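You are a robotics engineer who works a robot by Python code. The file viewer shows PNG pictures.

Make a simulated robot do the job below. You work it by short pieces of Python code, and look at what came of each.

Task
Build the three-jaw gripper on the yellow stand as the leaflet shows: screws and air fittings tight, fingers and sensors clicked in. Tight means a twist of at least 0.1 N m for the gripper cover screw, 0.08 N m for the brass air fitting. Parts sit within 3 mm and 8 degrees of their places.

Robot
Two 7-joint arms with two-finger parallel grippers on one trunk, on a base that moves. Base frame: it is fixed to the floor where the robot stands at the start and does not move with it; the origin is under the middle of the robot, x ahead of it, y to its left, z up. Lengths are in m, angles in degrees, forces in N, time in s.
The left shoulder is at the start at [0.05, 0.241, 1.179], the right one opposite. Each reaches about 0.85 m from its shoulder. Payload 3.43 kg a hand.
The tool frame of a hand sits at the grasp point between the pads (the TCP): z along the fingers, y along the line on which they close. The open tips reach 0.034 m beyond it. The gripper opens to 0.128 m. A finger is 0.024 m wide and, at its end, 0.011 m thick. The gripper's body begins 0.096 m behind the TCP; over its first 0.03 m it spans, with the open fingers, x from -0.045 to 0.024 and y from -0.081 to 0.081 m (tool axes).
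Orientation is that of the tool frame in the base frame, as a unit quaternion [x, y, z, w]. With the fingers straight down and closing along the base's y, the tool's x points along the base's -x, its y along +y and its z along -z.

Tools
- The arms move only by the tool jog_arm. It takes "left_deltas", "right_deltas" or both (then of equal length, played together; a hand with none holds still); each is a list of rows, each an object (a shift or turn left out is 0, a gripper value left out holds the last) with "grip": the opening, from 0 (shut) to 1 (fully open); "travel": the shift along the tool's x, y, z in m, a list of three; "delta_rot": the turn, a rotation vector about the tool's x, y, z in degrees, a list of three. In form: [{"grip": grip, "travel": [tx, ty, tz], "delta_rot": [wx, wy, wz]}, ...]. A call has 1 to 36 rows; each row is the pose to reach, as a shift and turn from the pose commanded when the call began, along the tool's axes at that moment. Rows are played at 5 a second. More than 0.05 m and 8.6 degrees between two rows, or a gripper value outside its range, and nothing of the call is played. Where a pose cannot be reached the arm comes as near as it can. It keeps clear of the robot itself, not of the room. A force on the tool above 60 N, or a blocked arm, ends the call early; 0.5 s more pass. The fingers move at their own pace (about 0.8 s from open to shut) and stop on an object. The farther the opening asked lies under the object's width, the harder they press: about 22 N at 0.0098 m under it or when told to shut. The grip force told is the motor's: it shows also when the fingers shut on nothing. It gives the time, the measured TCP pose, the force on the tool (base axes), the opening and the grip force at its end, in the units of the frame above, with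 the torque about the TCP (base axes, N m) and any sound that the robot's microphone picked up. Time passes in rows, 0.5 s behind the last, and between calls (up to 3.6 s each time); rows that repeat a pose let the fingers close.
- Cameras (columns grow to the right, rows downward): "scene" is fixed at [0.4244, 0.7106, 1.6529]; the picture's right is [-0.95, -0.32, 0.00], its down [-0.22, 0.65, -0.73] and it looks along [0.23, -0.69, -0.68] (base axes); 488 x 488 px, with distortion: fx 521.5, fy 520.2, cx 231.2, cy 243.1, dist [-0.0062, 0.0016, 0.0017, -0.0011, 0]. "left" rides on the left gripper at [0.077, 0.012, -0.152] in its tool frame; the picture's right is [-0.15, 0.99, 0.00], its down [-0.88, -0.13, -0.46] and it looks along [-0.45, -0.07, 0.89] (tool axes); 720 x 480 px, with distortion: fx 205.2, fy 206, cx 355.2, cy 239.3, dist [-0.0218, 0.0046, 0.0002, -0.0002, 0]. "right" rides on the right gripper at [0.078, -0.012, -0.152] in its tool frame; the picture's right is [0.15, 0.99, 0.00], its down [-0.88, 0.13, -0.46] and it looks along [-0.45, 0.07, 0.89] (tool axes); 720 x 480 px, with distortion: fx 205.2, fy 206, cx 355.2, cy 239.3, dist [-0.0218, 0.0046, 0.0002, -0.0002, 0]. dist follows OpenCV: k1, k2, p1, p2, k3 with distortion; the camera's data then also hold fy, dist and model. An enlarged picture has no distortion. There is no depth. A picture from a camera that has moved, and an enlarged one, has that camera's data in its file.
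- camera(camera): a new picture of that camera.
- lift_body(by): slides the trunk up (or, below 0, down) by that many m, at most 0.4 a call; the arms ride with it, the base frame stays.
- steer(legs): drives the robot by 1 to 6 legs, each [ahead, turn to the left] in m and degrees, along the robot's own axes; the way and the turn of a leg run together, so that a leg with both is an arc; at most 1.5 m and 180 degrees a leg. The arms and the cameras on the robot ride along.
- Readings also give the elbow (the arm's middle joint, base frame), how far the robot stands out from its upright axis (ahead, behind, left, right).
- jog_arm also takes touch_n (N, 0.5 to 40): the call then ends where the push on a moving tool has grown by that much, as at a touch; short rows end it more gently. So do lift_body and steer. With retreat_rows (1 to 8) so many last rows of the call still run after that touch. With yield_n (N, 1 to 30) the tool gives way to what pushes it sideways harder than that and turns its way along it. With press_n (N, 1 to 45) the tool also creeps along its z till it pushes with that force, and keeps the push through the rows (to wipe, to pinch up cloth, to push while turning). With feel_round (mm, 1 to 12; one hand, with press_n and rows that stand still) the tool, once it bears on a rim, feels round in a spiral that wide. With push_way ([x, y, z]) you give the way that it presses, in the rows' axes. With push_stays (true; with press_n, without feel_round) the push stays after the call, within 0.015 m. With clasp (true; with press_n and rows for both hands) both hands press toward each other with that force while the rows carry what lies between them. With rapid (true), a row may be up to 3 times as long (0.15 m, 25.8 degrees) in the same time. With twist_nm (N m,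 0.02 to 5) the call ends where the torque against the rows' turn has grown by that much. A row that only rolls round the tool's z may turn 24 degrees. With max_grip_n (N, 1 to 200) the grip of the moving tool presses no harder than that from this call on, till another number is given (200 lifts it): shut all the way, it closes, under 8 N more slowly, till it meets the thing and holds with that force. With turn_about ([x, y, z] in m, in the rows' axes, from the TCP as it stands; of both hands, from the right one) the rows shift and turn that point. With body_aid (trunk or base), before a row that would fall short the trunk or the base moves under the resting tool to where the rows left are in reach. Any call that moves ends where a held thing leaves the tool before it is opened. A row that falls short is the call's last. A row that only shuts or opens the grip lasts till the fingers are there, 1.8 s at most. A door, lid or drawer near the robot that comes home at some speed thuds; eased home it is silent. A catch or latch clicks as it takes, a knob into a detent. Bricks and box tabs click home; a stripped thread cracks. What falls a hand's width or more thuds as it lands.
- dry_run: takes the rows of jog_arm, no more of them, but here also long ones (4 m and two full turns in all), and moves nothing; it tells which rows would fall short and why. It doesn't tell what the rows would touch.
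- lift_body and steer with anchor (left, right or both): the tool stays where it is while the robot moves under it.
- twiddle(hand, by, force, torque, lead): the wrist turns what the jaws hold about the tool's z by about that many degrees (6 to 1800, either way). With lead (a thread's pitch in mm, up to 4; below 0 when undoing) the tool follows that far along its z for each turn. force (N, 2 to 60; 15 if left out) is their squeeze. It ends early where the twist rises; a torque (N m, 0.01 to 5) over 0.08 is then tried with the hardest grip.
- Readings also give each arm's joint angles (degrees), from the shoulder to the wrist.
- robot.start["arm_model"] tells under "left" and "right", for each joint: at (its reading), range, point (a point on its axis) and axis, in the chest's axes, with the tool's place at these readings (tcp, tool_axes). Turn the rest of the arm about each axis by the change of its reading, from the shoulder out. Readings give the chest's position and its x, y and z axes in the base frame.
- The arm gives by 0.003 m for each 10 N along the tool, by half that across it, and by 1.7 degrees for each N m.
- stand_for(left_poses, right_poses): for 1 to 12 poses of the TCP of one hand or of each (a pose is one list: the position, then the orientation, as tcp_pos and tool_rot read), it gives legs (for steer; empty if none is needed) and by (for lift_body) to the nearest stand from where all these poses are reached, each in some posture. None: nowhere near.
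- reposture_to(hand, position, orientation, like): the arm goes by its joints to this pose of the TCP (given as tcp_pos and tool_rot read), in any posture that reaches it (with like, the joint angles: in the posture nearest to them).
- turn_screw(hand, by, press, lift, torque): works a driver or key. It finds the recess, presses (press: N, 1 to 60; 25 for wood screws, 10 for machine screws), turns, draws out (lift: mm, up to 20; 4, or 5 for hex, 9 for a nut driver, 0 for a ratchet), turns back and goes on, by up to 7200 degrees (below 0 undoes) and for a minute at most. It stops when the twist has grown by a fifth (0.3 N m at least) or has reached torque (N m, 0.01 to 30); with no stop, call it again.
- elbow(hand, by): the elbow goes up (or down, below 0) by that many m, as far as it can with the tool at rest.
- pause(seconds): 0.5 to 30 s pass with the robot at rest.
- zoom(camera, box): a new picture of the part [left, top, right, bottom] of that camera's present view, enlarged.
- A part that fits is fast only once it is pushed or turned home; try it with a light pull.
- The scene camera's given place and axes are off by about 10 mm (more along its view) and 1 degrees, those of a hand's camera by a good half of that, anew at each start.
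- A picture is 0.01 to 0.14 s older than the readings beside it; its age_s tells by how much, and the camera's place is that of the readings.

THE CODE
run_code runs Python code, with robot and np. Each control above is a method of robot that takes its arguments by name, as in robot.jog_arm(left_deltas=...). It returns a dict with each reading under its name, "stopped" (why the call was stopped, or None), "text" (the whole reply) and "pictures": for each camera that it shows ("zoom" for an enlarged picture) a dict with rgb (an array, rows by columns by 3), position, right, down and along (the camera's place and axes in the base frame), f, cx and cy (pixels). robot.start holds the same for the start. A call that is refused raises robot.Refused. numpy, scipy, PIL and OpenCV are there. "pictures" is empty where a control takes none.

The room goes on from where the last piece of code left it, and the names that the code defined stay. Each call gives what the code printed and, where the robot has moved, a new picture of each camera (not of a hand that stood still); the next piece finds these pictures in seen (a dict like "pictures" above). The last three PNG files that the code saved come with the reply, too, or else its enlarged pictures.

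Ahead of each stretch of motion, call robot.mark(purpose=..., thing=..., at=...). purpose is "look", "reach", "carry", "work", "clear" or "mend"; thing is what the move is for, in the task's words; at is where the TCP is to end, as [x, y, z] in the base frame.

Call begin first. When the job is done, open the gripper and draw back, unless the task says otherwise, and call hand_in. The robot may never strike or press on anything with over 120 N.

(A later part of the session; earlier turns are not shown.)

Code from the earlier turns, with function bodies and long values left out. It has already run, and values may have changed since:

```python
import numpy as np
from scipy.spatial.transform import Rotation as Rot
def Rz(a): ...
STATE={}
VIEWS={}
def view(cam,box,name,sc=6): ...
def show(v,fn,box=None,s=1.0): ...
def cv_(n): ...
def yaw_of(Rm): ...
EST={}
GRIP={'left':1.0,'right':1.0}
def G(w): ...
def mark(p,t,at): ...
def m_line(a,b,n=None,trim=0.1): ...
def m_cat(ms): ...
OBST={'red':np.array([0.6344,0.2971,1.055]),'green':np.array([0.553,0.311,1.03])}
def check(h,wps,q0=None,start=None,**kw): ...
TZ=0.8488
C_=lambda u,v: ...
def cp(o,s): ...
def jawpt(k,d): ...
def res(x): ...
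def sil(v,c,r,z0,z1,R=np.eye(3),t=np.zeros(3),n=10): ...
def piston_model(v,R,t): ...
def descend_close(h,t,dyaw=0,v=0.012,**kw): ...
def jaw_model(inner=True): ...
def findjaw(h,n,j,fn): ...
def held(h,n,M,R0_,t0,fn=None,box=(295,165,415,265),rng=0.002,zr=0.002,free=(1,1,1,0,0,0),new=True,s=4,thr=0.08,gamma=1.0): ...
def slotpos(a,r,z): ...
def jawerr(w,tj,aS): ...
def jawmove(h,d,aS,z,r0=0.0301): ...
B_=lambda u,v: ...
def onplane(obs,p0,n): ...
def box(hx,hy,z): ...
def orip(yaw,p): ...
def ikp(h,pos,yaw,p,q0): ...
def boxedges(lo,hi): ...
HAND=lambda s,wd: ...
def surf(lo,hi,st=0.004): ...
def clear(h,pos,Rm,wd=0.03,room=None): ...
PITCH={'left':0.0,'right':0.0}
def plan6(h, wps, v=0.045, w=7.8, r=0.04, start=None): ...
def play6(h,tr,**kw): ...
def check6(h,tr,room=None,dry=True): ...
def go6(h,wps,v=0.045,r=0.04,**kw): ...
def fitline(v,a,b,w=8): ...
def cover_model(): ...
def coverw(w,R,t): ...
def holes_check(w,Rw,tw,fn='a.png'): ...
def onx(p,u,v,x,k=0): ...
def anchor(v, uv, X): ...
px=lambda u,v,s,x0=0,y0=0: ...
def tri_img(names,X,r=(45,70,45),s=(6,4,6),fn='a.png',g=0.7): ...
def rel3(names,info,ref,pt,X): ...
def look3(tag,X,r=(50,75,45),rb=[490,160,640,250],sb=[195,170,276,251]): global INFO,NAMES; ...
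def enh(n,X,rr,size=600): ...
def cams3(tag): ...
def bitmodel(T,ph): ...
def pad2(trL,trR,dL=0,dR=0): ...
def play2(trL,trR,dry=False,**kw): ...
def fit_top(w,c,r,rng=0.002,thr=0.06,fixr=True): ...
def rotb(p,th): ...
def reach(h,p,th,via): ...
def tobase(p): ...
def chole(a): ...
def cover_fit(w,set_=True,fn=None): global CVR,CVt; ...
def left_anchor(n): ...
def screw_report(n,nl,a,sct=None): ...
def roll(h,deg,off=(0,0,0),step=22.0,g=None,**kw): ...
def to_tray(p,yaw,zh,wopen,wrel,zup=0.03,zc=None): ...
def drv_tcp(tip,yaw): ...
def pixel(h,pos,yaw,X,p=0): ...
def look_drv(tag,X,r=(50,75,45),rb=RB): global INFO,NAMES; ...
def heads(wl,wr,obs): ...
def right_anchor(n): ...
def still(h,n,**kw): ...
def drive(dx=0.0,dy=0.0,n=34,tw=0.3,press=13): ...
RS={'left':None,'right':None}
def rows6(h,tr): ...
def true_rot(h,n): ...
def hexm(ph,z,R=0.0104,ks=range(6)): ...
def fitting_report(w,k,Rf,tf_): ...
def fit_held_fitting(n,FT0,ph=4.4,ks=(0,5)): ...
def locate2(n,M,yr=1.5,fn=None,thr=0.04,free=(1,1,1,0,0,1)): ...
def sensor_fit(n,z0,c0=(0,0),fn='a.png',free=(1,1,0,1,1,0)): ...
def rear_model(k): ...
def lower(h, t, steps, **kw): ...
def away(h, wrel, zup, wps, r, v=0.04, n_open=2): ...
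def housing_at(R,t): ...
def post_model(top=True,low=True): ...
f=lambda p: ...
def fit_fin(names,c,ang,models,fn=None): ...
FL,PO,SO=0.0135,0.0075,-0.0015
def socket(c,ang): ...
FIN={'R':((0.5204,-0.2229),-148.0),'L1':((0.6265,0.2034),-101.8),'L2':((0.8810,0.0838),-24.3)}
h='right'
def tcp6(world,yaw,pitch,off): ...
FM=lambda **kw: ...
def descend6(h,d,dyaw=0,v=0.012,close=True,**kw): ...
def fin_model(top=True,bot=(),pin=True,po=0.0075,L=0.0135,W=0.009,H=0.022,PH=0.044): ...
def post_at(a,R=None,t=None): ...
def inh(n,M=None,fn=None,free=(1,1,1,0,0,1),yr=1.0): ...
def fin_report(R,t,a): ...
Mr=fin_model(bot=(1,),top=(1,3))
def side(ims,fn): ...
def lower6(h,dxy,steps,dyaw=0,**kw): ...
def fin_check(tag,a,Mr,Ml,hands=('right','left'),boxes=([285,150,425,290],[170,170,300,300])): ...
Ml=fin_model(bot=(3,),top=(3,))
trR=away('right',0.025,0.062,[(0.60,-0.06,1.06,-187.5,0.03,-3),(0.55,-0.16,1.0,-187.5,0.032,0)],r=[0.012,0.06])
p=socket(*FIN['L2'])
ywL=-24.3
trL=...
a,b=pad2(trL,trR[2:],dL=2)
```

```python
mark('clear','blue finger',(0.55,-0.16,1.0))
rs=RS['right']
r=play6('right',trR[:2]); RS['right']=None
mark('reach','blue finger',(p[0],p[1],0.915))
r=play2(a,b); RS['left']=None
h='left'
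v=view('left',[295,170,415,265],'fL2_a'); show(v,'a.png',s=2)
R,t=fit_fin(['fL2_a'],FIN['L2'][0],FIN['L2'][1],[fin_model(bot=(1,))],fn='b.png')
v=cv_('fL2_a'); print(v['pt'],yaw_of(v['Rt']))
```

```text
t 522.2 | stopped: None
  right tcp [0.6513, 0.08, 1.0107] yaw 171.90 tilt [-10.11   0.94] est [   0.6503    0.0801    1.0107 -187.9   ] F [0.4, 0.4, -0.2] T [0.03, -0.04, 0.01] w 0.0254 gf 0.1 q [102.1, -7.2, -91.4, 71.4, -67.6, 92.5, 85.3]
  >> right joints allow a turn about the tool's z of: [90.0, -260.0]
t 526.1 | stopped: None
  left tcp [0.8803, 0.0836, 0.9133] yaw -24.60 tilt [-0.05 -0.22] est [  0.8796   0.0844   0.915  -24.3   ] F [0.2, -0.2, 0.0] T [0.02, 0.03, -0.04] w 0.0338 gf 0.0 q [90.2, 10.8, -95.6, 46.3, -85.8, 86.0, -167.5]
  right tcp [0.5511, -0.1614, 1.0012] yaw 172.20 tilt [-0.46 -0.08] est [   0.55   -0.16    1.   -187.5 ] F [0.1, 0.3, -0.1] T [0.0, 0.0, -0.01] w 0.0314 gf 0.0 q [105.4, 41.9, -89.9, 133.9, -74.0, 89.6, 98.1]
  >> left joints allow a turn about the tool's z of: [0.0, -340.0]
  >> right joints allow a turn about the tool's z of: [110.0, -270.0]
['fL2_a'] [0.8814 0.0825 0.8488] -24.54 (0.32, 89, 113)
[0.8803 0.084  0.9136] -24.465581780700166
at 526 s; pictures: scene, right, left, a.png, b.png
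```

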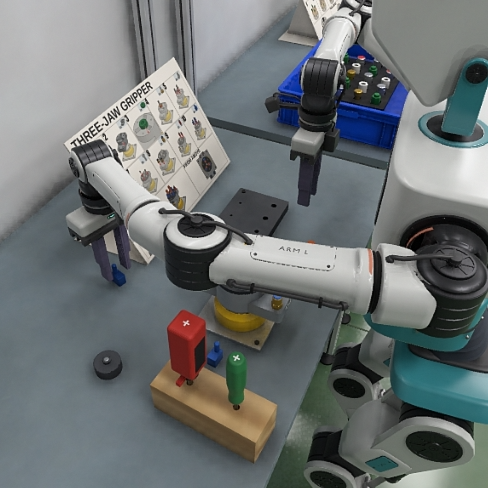

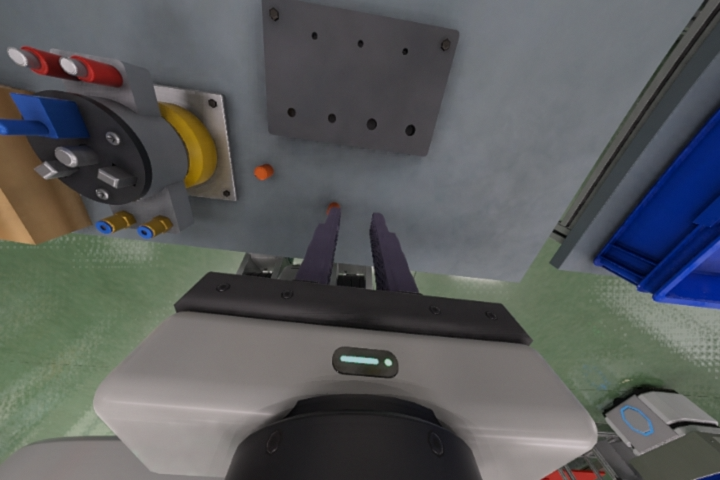

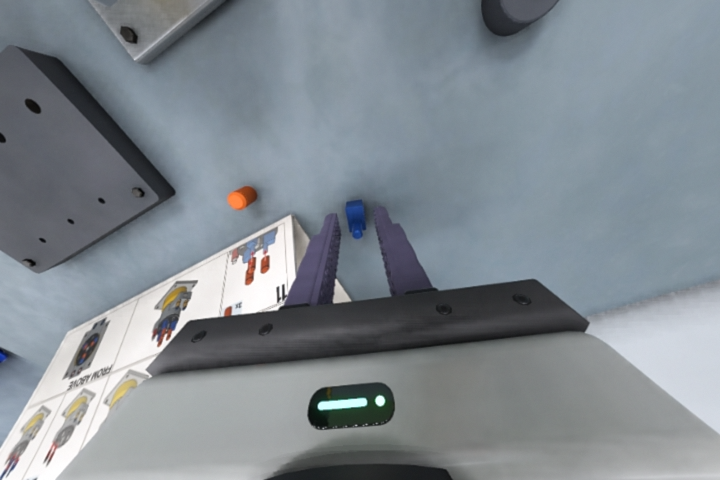

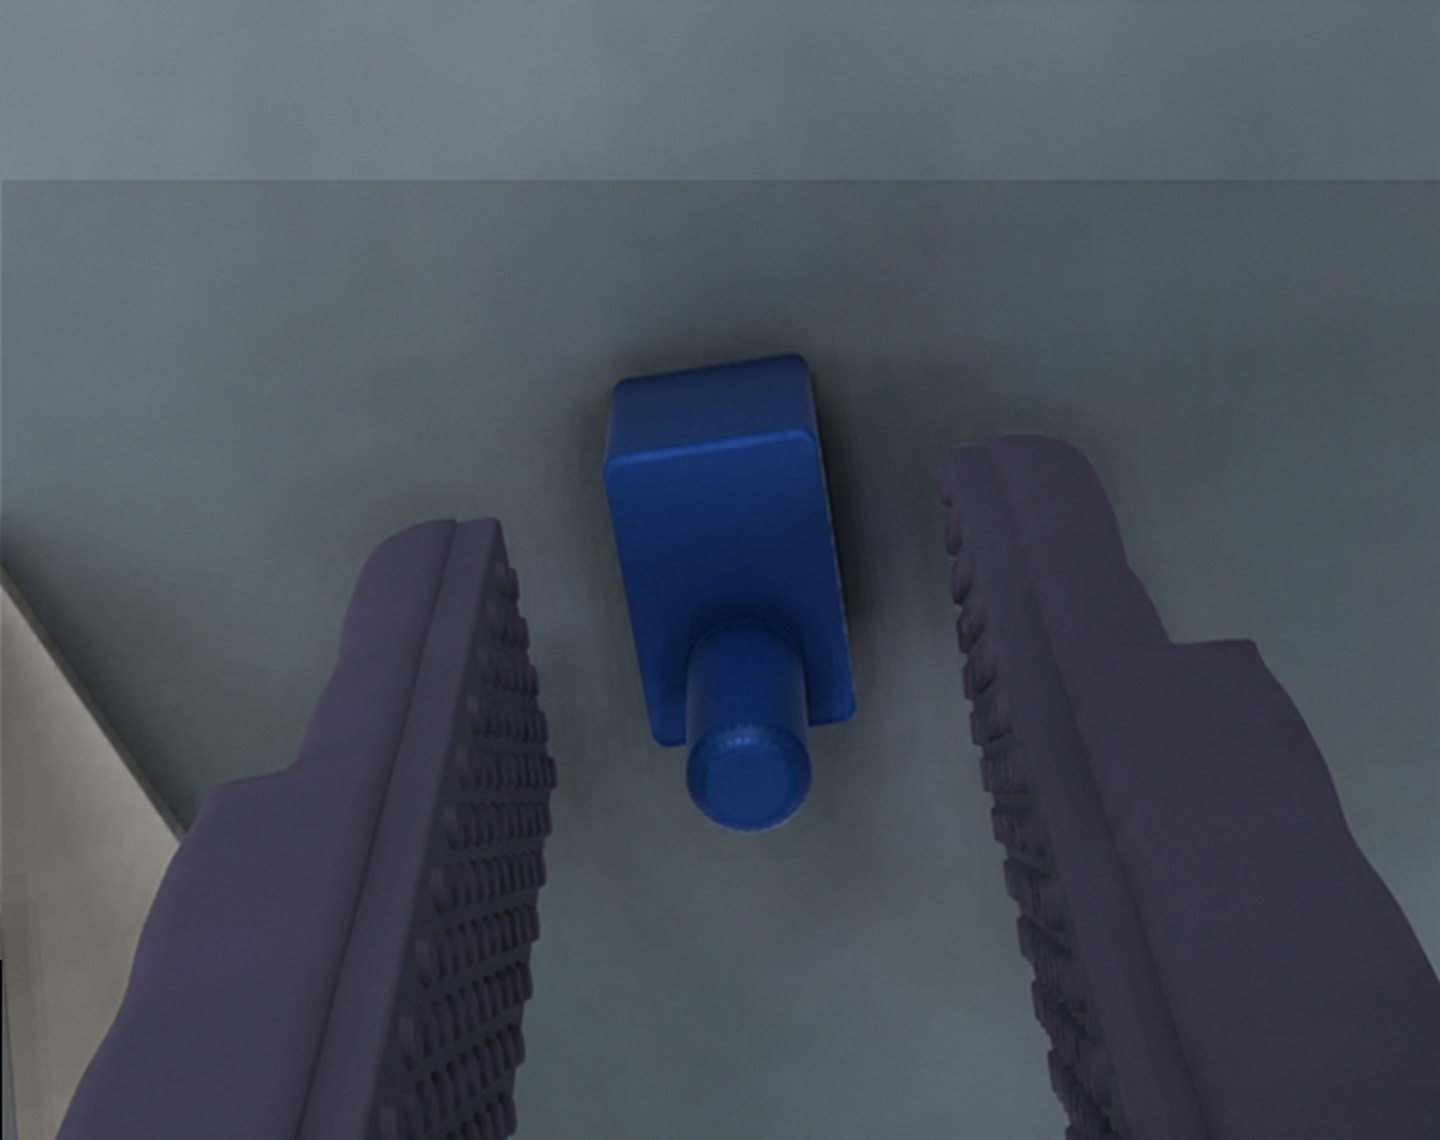

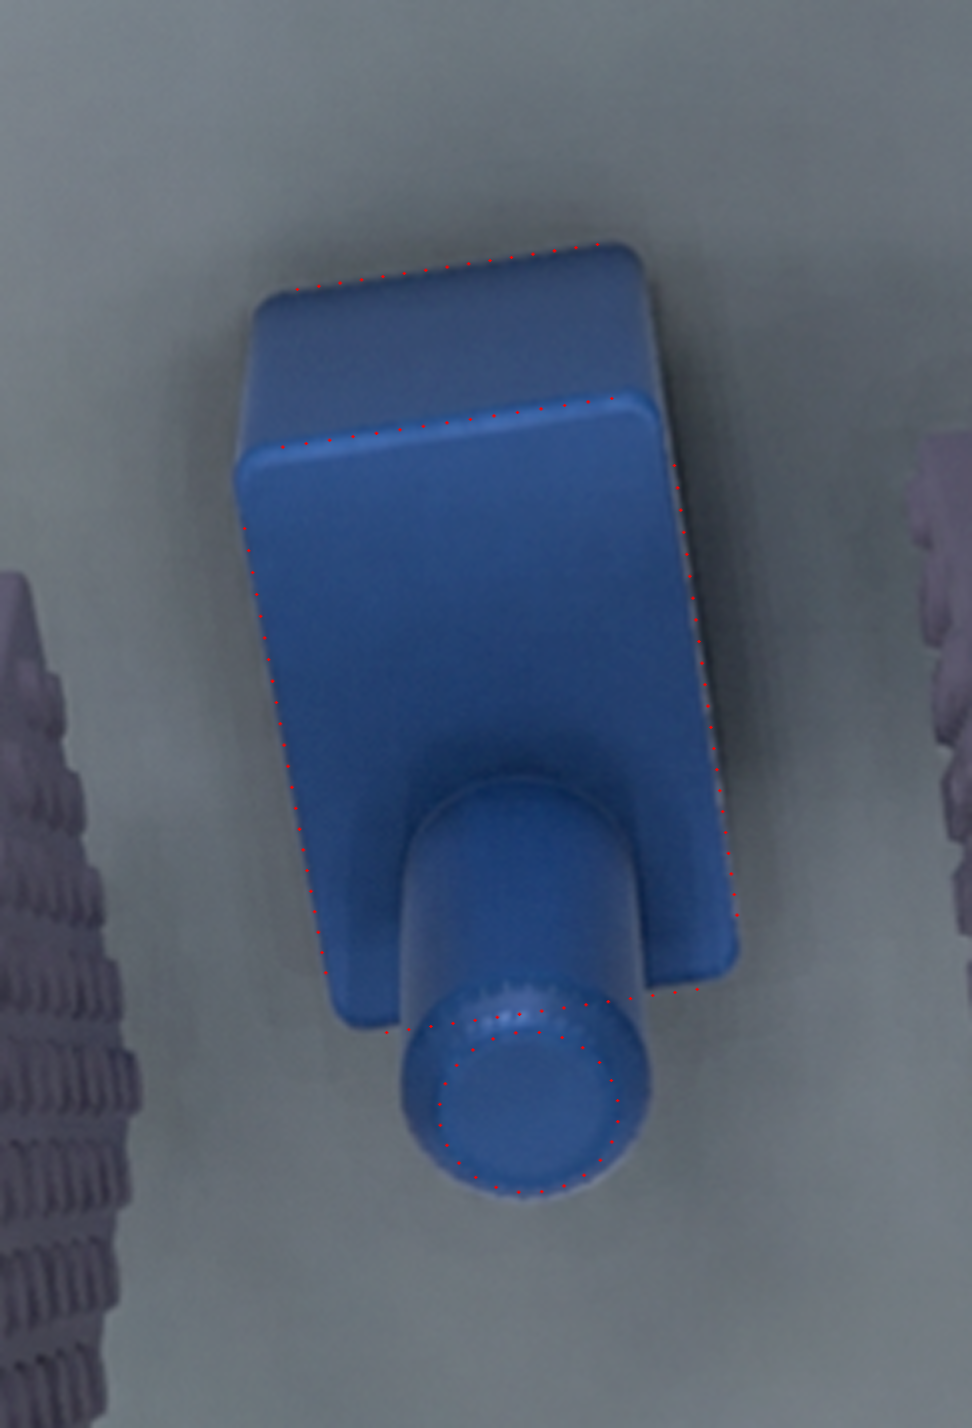

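```python
g_=np.r_[socket(t,-24.5),TZ+0.006+0.0345]; d=g_-v['pt']; print(d)
mark('reach','blue finger',EST[h][:3]+d)
r=descend6(h,d,dyaw=-0.05)
v=view('left',[295,170,415,265],'fL2_b')
w=cv_('fL2_b'); print(w['pt'],EST[h])
R2,t2=fit_fin(['fL2_b'],t[:2],-24.5,[fin_model(bot=(1,),top=(1,3))],fn='a.png')
inR=w['Rt'].T@R2; inT=w['Rt'].T@(t2-w['pt']); print('in hand',inT, 'socket',inT+inR@[SO,0,0], np.degrees(Rot.from_matrix(inR).as_rotvec()))
v=view('right',[0,40,180,245],'hs_r1'); show(v,'b.png',s=1.3)
```

```text
[-0.0003 -0.0009 -0.0243]
t 527.8 | stopped: None
  left tcp [0.8792, 0.0838, 0.8914] yaw -24.60 tilt [-0.16 -0.2 ] est [  0.8793   0.0836   0.8907 -24.35  ] F [0.2, -0.1, 0.6] T [0.01, -0.02, 0.01] w 0.0176 gf 22.1 q [88.1, 10.6, -96.2, 46.0, -86.6, 83.9, -167.5]
  >> left joints allow a turn about the tool's z of: [0.0, -340.0]
[0.8787 0.0834 0.8915] [  0.8793   0.0836   0.8907 -24.35  ]
['fL2_b'] [0.8809 0.082  0.8488] -24.75 (0.4, 42, 69)
in hand [-0.0025 -0.0002  0.0427] socket [-0.001  -0.0001  0.0427] [   0.368  -179.9018    0.3476]
at 528 s; pictures: scene, left, a.png, b.png
```

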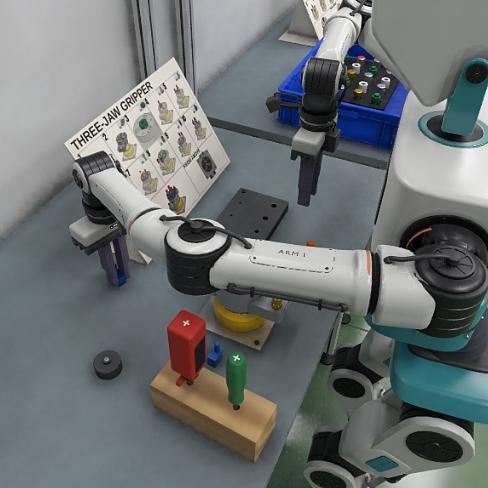

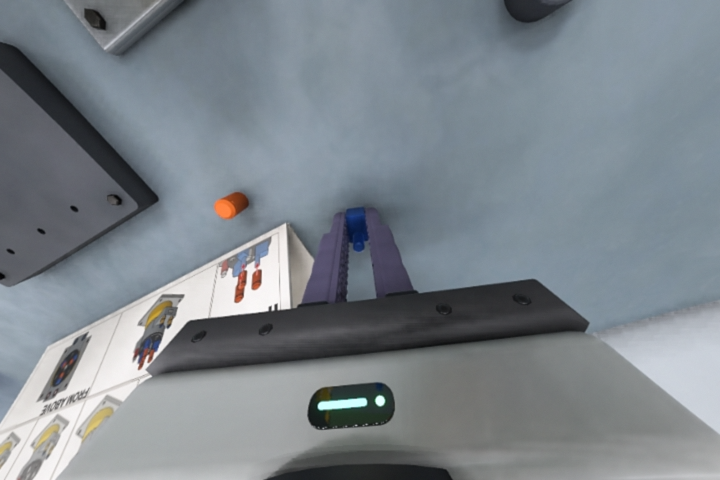

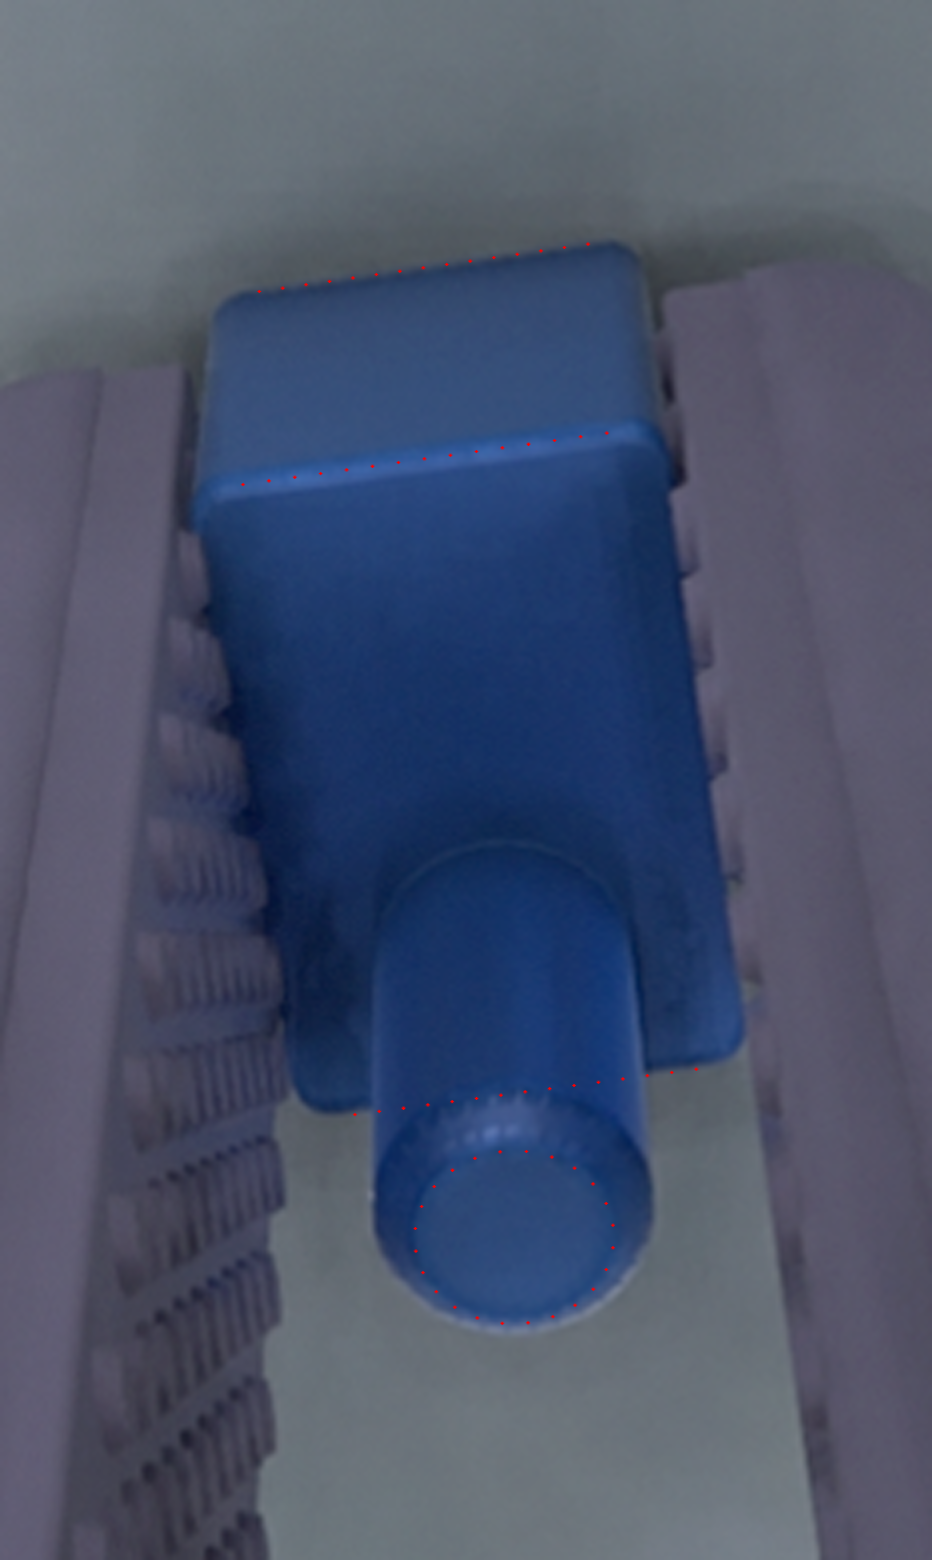

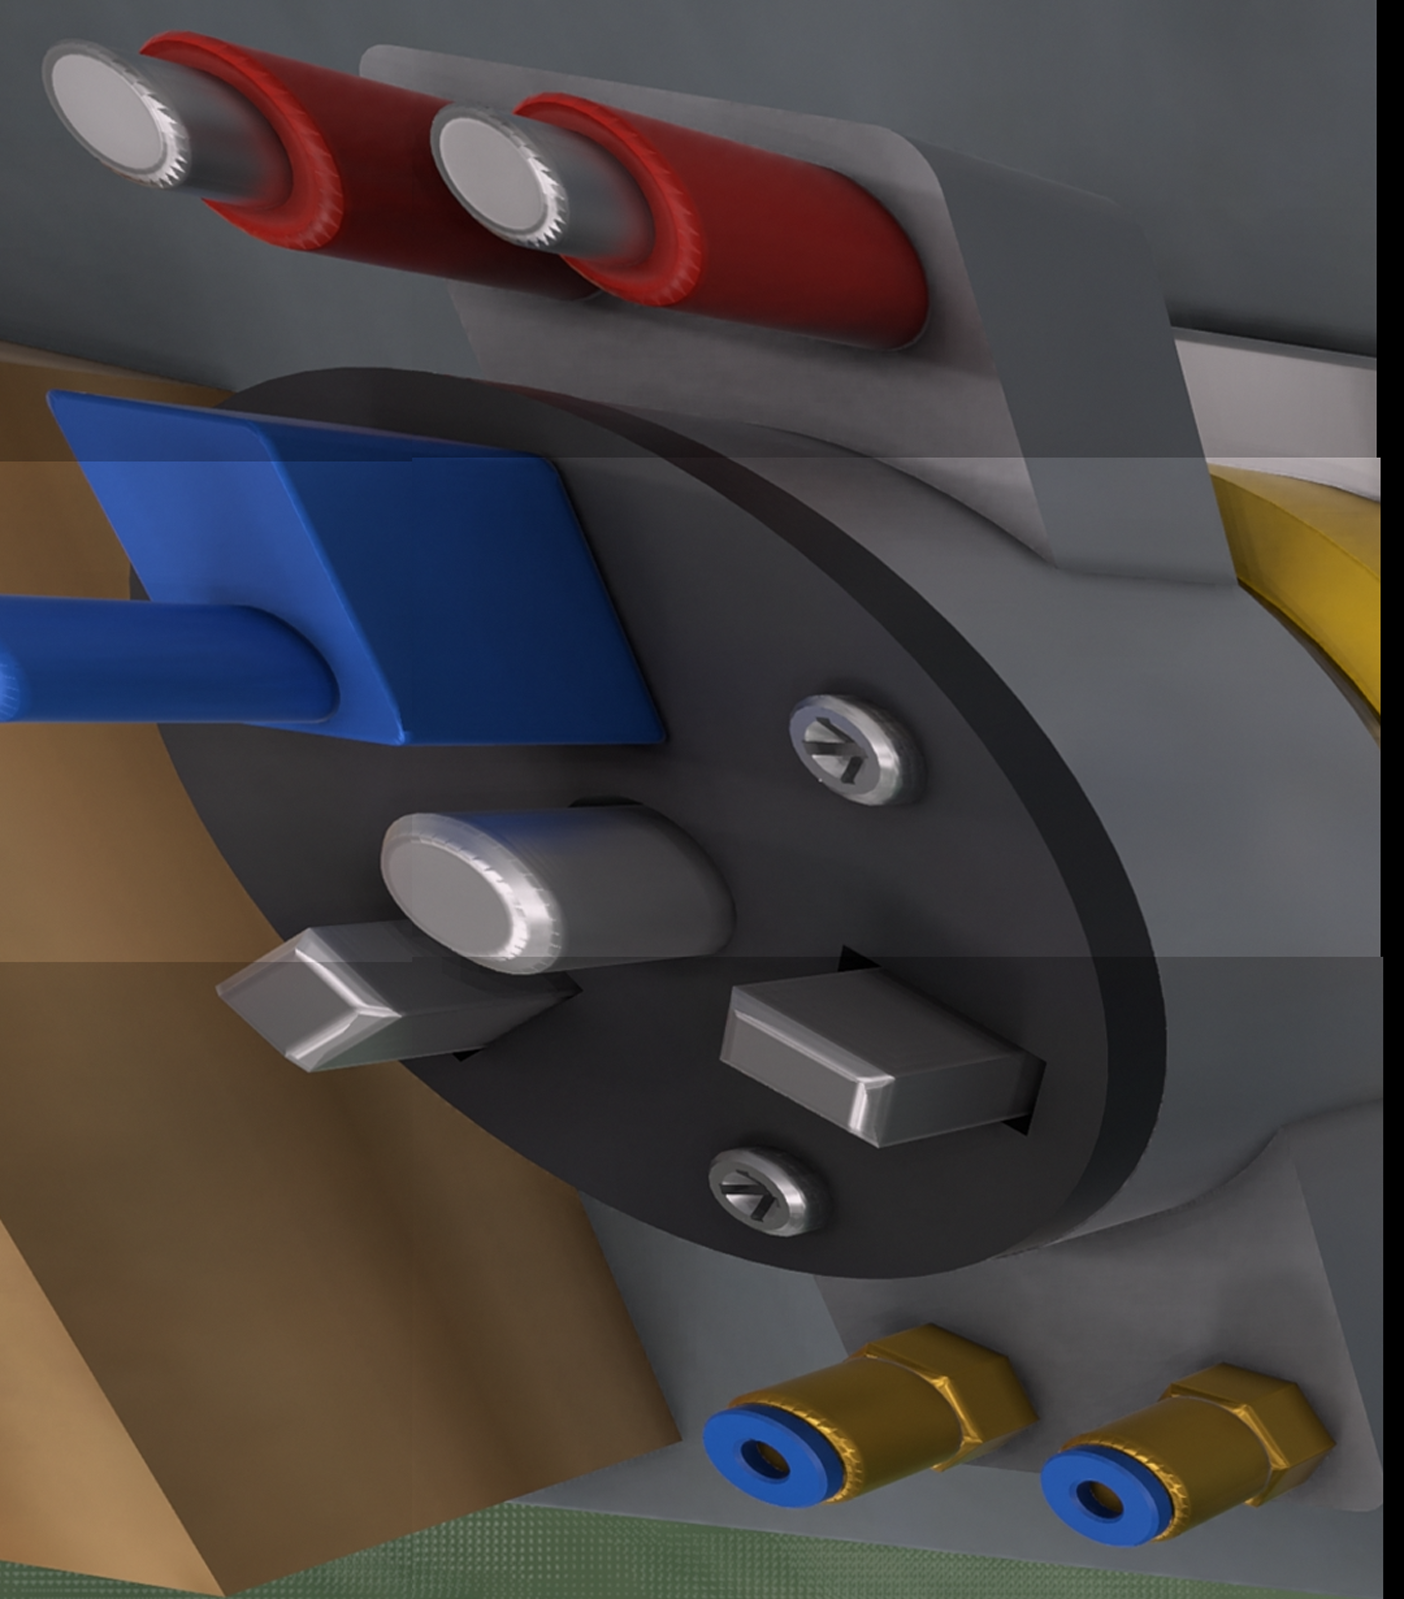

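```python
HPy=172.3; HPR=Rz(HPy).as_matrix()
po=post_at(60); yw2=HPy+60-180
e_=tcp6(po+[0,0,0.005],yw2,0,inT+inR@[SO,0,0]); print(po,e_)
EST[h][:3]=(EST[h][:3]+w['pt'])/2; EST[h][3]=-24.5
e=EST[h]
wps=[(e[0],e[1],e[2]+0.08,e[3],0,0),(0.74,0.07,1.075,15,0,0),(e_[0],e_[1],1.078,yw2,0,0),(e_[0],e_[1],e_[2],yw2,0,0)]
tr=plan6(h,wps,r=[0.04,0.06,0.025],v=0.04); tr=np.vstack([np.r_[e[0],e[1],e[2]+0.004,e[3],0,0],tr])
check6(h,tr); print(tr[:,:4].round(3).tolist())
```

```text
[0.5969 0.0606 0.9825] [0.5962 0.0599 1.0302]
18 rows, clearance {'red': 169, 'bar': 202, 'green': 193, 'block': 194}
every row is in reach
[[0.879, 0.083, 0.895, -24.5], [0.879, 0.083, 0.905, -24.5], [0.879, 0.083, 0.933, -24.487], [0.869, 0.083, 0.971, -21.683], [0.844, 0.08, 0.998, -14.42], [0.816, 0.077, 1.018, -6.695], [0.789, 0.075, 1.038, 1.031], [0.762, 0.072, 1.056, 8.757], [0.733, 0.07, 1.068, 16.482], [0.704, 0.068, 1.074, 24.208], [0.675, 0.065, 1.076, 31.934], [0.645, 0.063, 1.077, 39.659], [0.615, 0.061, 1.077, 47.385], [0.597, 0.06, 1.063, 52.04], [0.596, 0.06, 1.045, 52.3], [0.596, 0.06, 1.035, 52.3], [0.596, 0.06, 1.031, 52.3], [0.596, 0.06, 1.03, 52.3]]
at 528 s; pictures: scene
```

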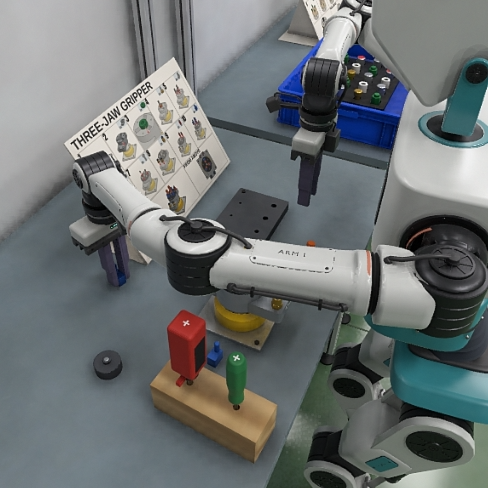

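```python
mark('carry','blue finger',e_)
r=play6(h,tr)
Mr=fin_model(bot=(1,),top=(1,3)); Ml=m_cat([fin_model(bot=(1,),top=(1,),pin=True),m_line((-0.0135,0.009,0.001),(-0.0135,0.009,0.021)),m_line((-0.0135,-0.009,0.001),(-0.0135,-0.009,0.021))])
BX=([285,160,435,290],[0,60,180,245])
wr,wl,d0,d=fin_check('fL2_c',60,Mr,Ml,hands=('left','right'),boxes=BX)
show(VIEWS['fL2_c'],'b.png',s=1.6); show(VIEWS['fL2_co'],'c.png',s=1.2)
```

```text
t 531.8 | stopped: None
  left tcp [0.5952, 0.0582, 1.031] yaw 52.21 tilt [0.1  0.05] est [ 0.5962  0.0599  1.0302 52.3   ] F [0.5, -0.2, -0.8] T [0.01, 0.01, -0.03] w 0.0174 gf 21.7 q [114.2, 31.7, -94.7, 121.3, -68.3, 86.5, -38.1]
  >> left joints allow a turn about the tool's z of: [140.0, -250.0]
fL2_c housing at [-0.01  0.13  0.58] yaw 172.41 (0.32, 295, 443)
fL2_co housing at [-0.11  0.59 -0.24] yaw 172.27 (0.27, 254, 443)
socket - post (world mm) [-1.74 -1.99  5.57] radial/tangential [ 2.64 -0.16] yaw err -0.29 lean [ 0.18 -0.09]
(0.95, 62, 155)
socket - post (world mm) [-1.43 -1.85  5.6 ] radial/tangential [2.34 0.  ] yaw err -0.29 lean [ 0.18 -0.09]
at 532 s; pictures: scene, left, b.png, c.png
```

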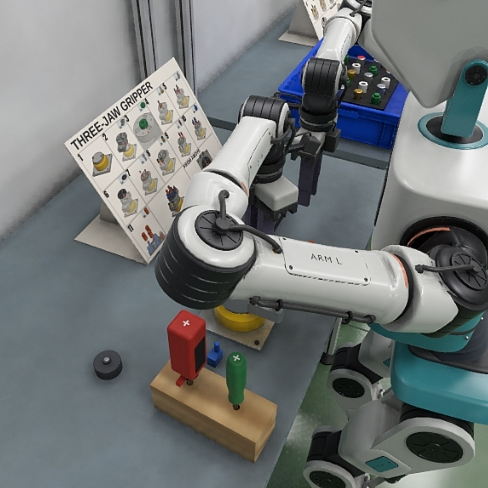

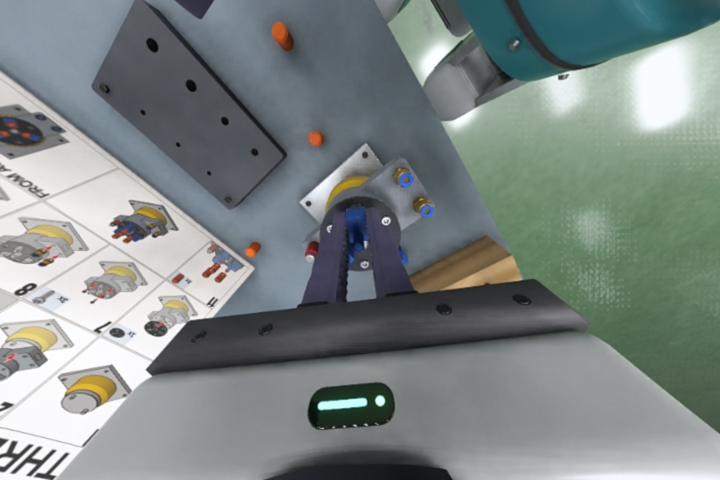

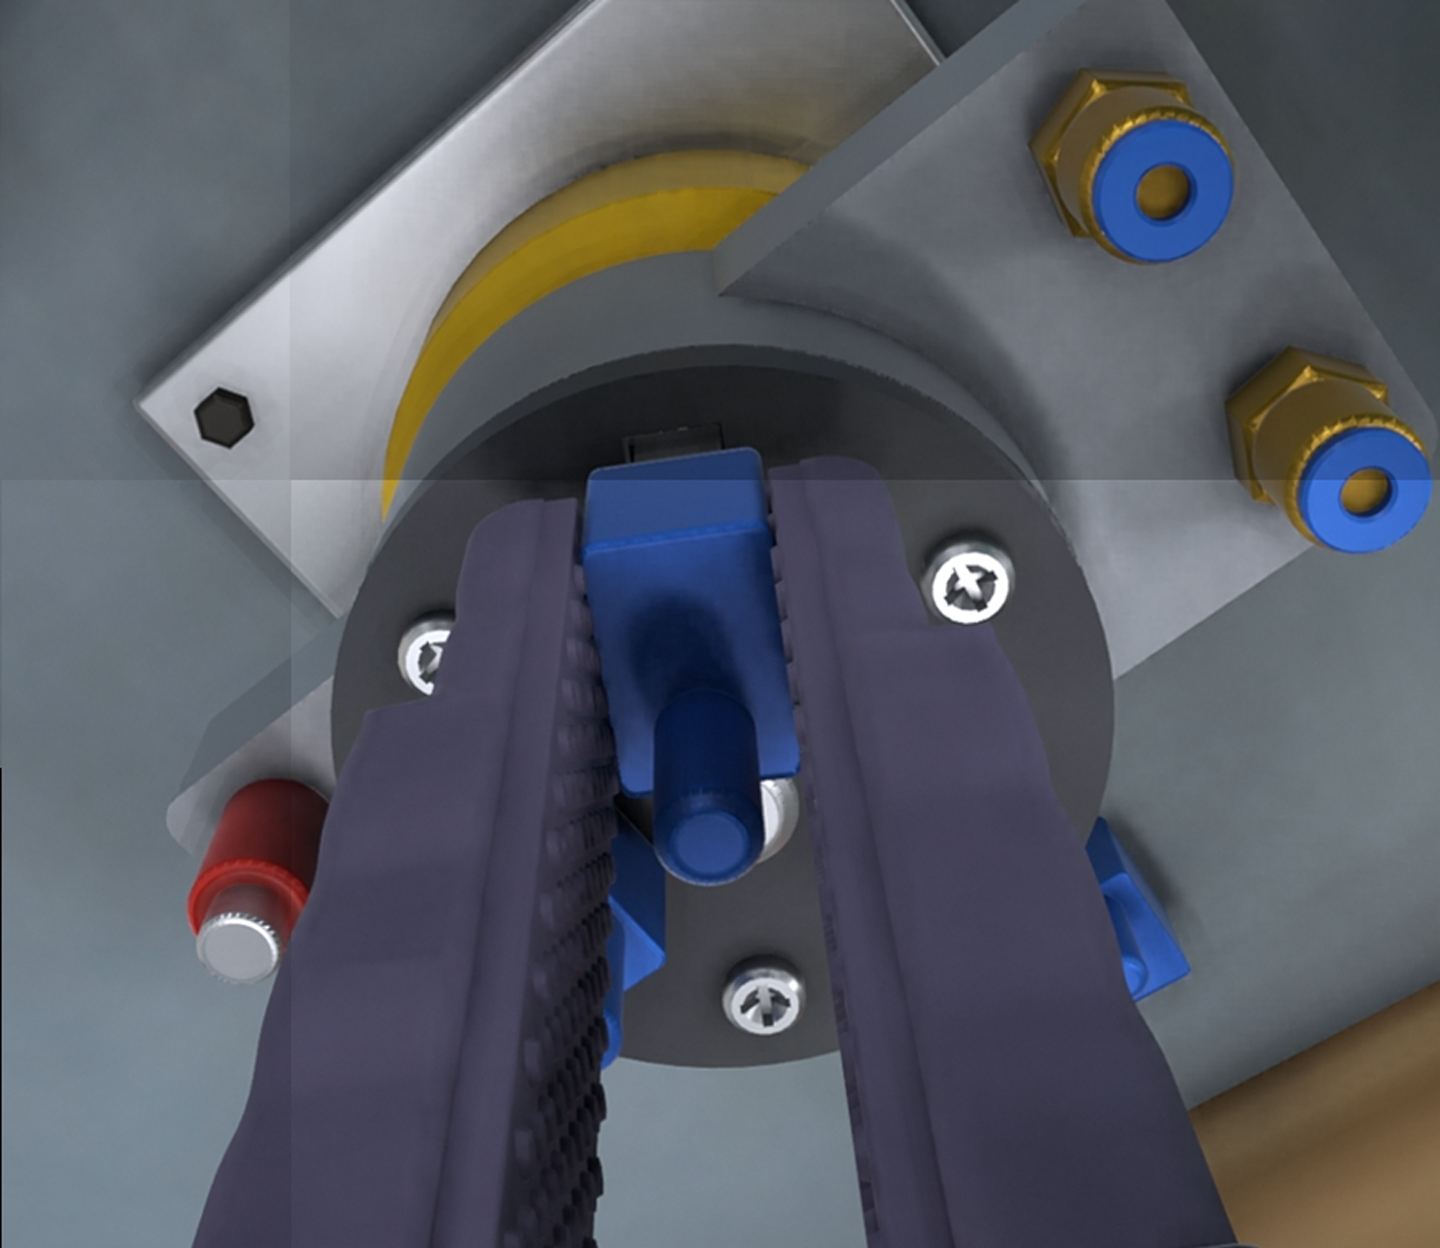

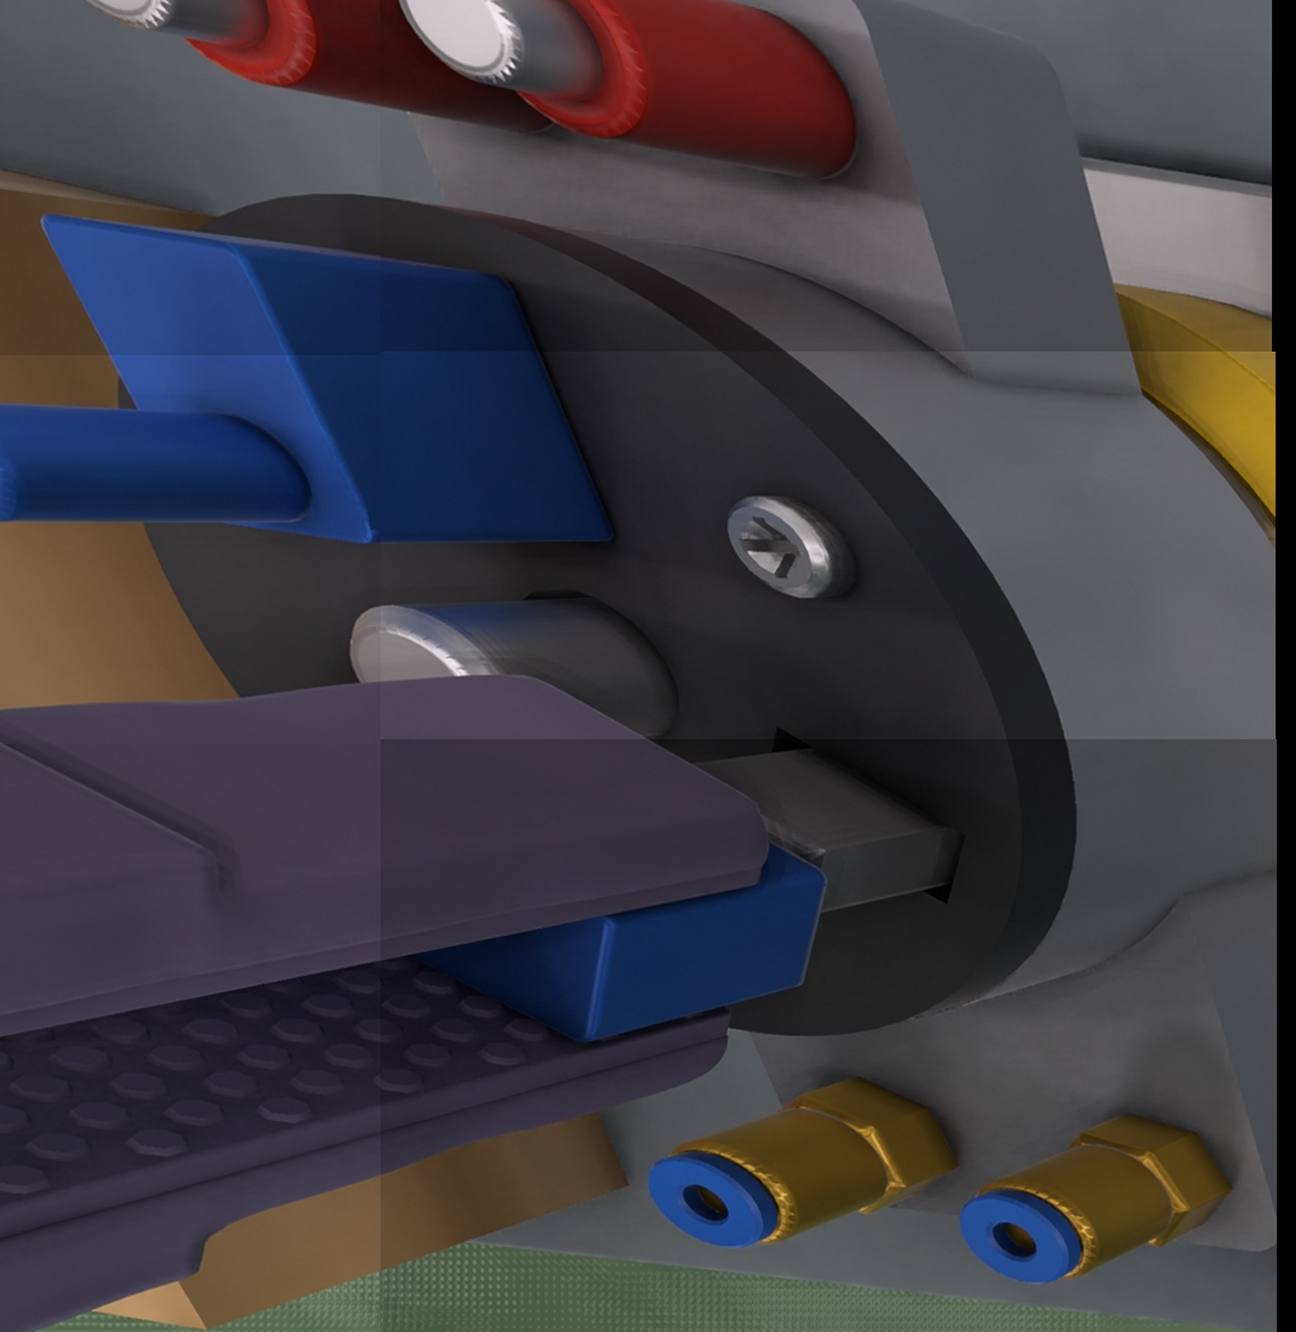

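```python
def nudge(h,dxy,dz,dyaw=0):
    e=EST[h]
    return play6(h,np.array([[e[0]+dxy[0]*f_,e[1]+dxy[1]*f_,e[2]-dz*k,e[3]+dyaw*f_,GRIP[h],PITCH[h]] for f_,k in ((0.5,0.25),(0.9,0.62),(1,0.92),(1,1))]))
Ml=m_cat([fin_model(bot=(1,),top=(1,),pin=False),m_line((-0.0135,0.009,0.001),(-0.0135,0.009,0.021)),m_line((-0.0135,-0.009,0.001),(-0.0135,-0.009,0.021))])
mark('carry','blue finger',EST[h][:3]+[0.0013,0.0016,-0.021])
r=nudge(h,(0.0013,0.0016),0.004,0.15)
wr,wl,d0,d=fin_check('fL2_d',60,Mr,Ml,hands=('left','right'),boxes=BX)
```

```text
t 533.0 | stopped: None
  left tcp [0.5989, 0.0612, 1.027] yaw 52.21 tilt [0.1  0.05] est [ 0.5975  0.0615  1.0262 52.45  ] F [-0.5, -0.7, 0.3] T [0.0, 0.04, 0.03] w 0.0174 gf 22.2 q [113.6, 32.2, -95.1, 121.3, -69.0, 86.3, -38.6]
  >> left joints allow a turn about the tool's z of: [140.0, -250.0]
fL2_d housing at [0.86 0.25 0.35] yaw 172.38 (0.32, 280, 443)
fL2_do housing at [-0.12  0.67 -0.15] yaw 172.28 (0.29, 254, 443)
socket - post (world mm) [1.08 0.74 1.81] radial/tangential [-1.24  0.4 ] yaw err -0.30 lean [ 0.18 -0.01]
(0.73, 90, 131)
socket - post (world mm) [1.4  0.67 2.2 ] radial/tangential [-1.39  0.69] yaw err -0.30 lean [ 0.18 -0.01]
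at 533 s; pictures: scene, left, a.png
```

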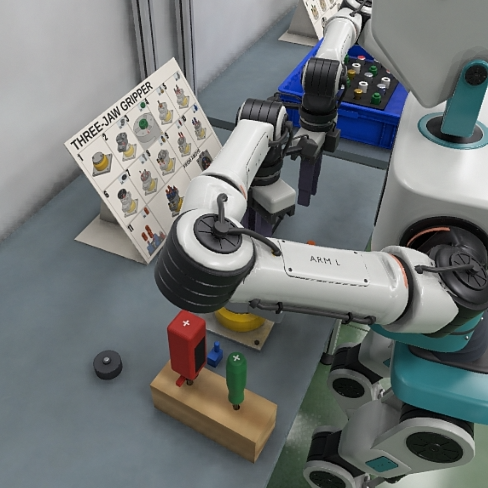

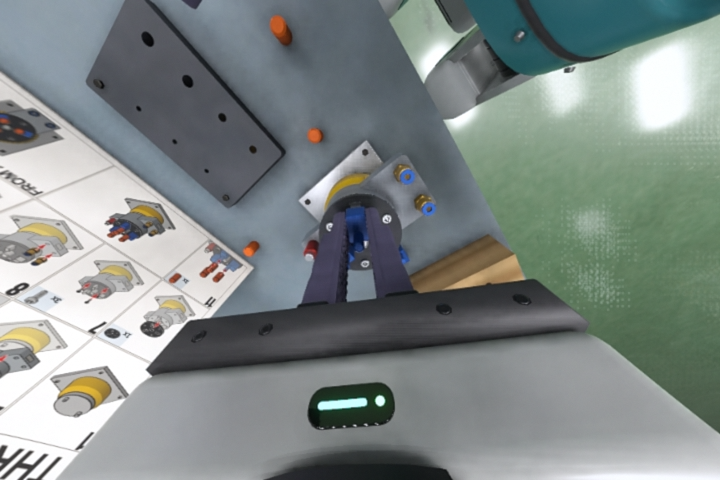

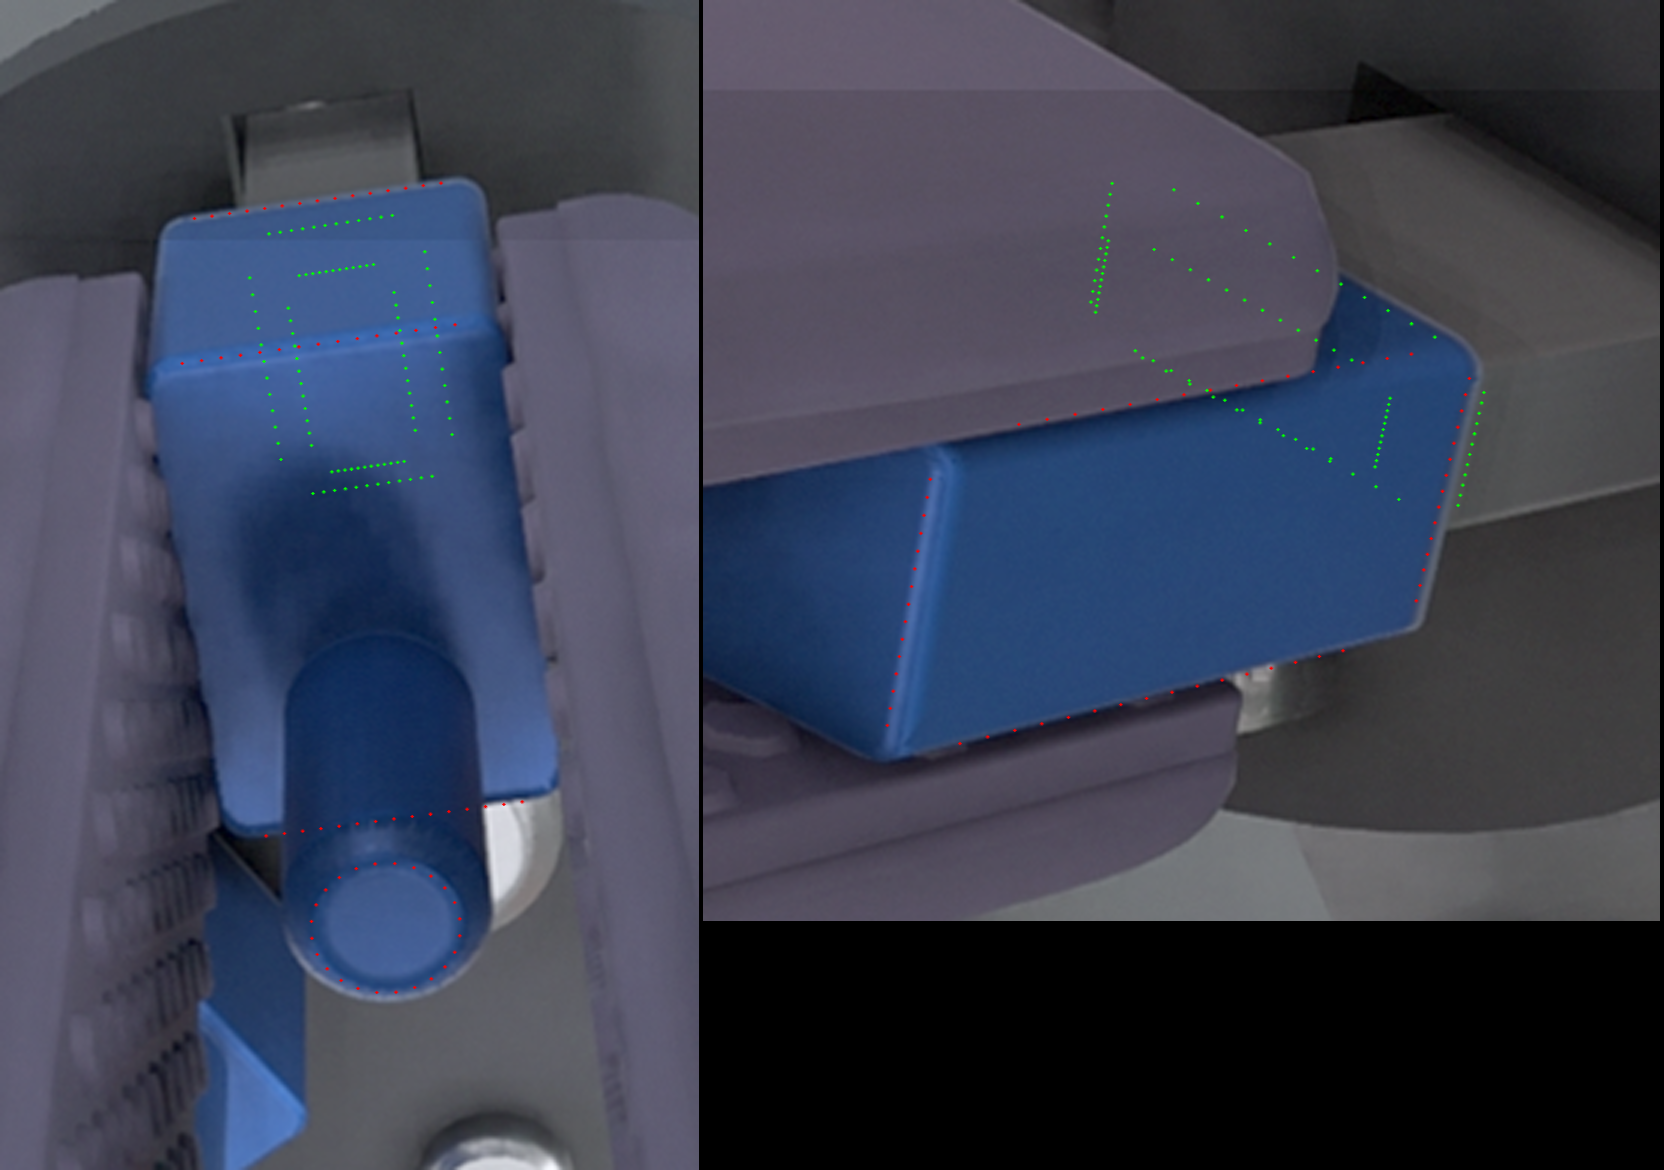

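```python
mark('carry','blue finger',EST[h][:3]+[-0.001,-0.0006,-0.018])
r=lower6(h,(-0.001,-0.0006),[0.0008,0.0016,0.0026,0.0038,0.005,0.0065,0.008,0.010,0.012,0.014],touch_n=5)
wr,wl,d0,d=fin_check('fL2_e',60,Mr,Ml,hands=('left','right'),boxes=BX)
```

```text
t 535.5 | stopped: None
  left tcp [0.5975, 0.0591, 1.0134] yaw 52.21 tilt [0. 0.] est [ 0.5965  0.0609  1.0122 52.45  ] F [-0.7, -0.5, -0.1] T [0.02, 0.02, 0.02] w 0.0174 gf 22.0 q [112.2, 31.9, -96.2, 122.1, -71.1, 85.0, -37.8]
  >> left joints allow a turn about the tool's z of: [140.0, -250.0]
fL2_e housing at [0.64 0.34 0.54] yaw 172.34 (0.33, 267, 443)
fL2_eo housing at [-0.07  0.62 -0.27] yaw 172.27 (0.32, 251, 443)
socket - post (world mm) [  0.61  -0.3  -12.1 ] radial/tangential [-0.14  0.67] yaw err -0.33 lean [ 0.19 -0.08]
(0.59, 70, 131)
socket - post (world mm) [  0.74   0.31 -12.77] radial/tangential [-0.7   0.39] yaw err -0.33 lean [ 0.19 -0.08]
at 536 s; pictures: scene, left, a.png
```

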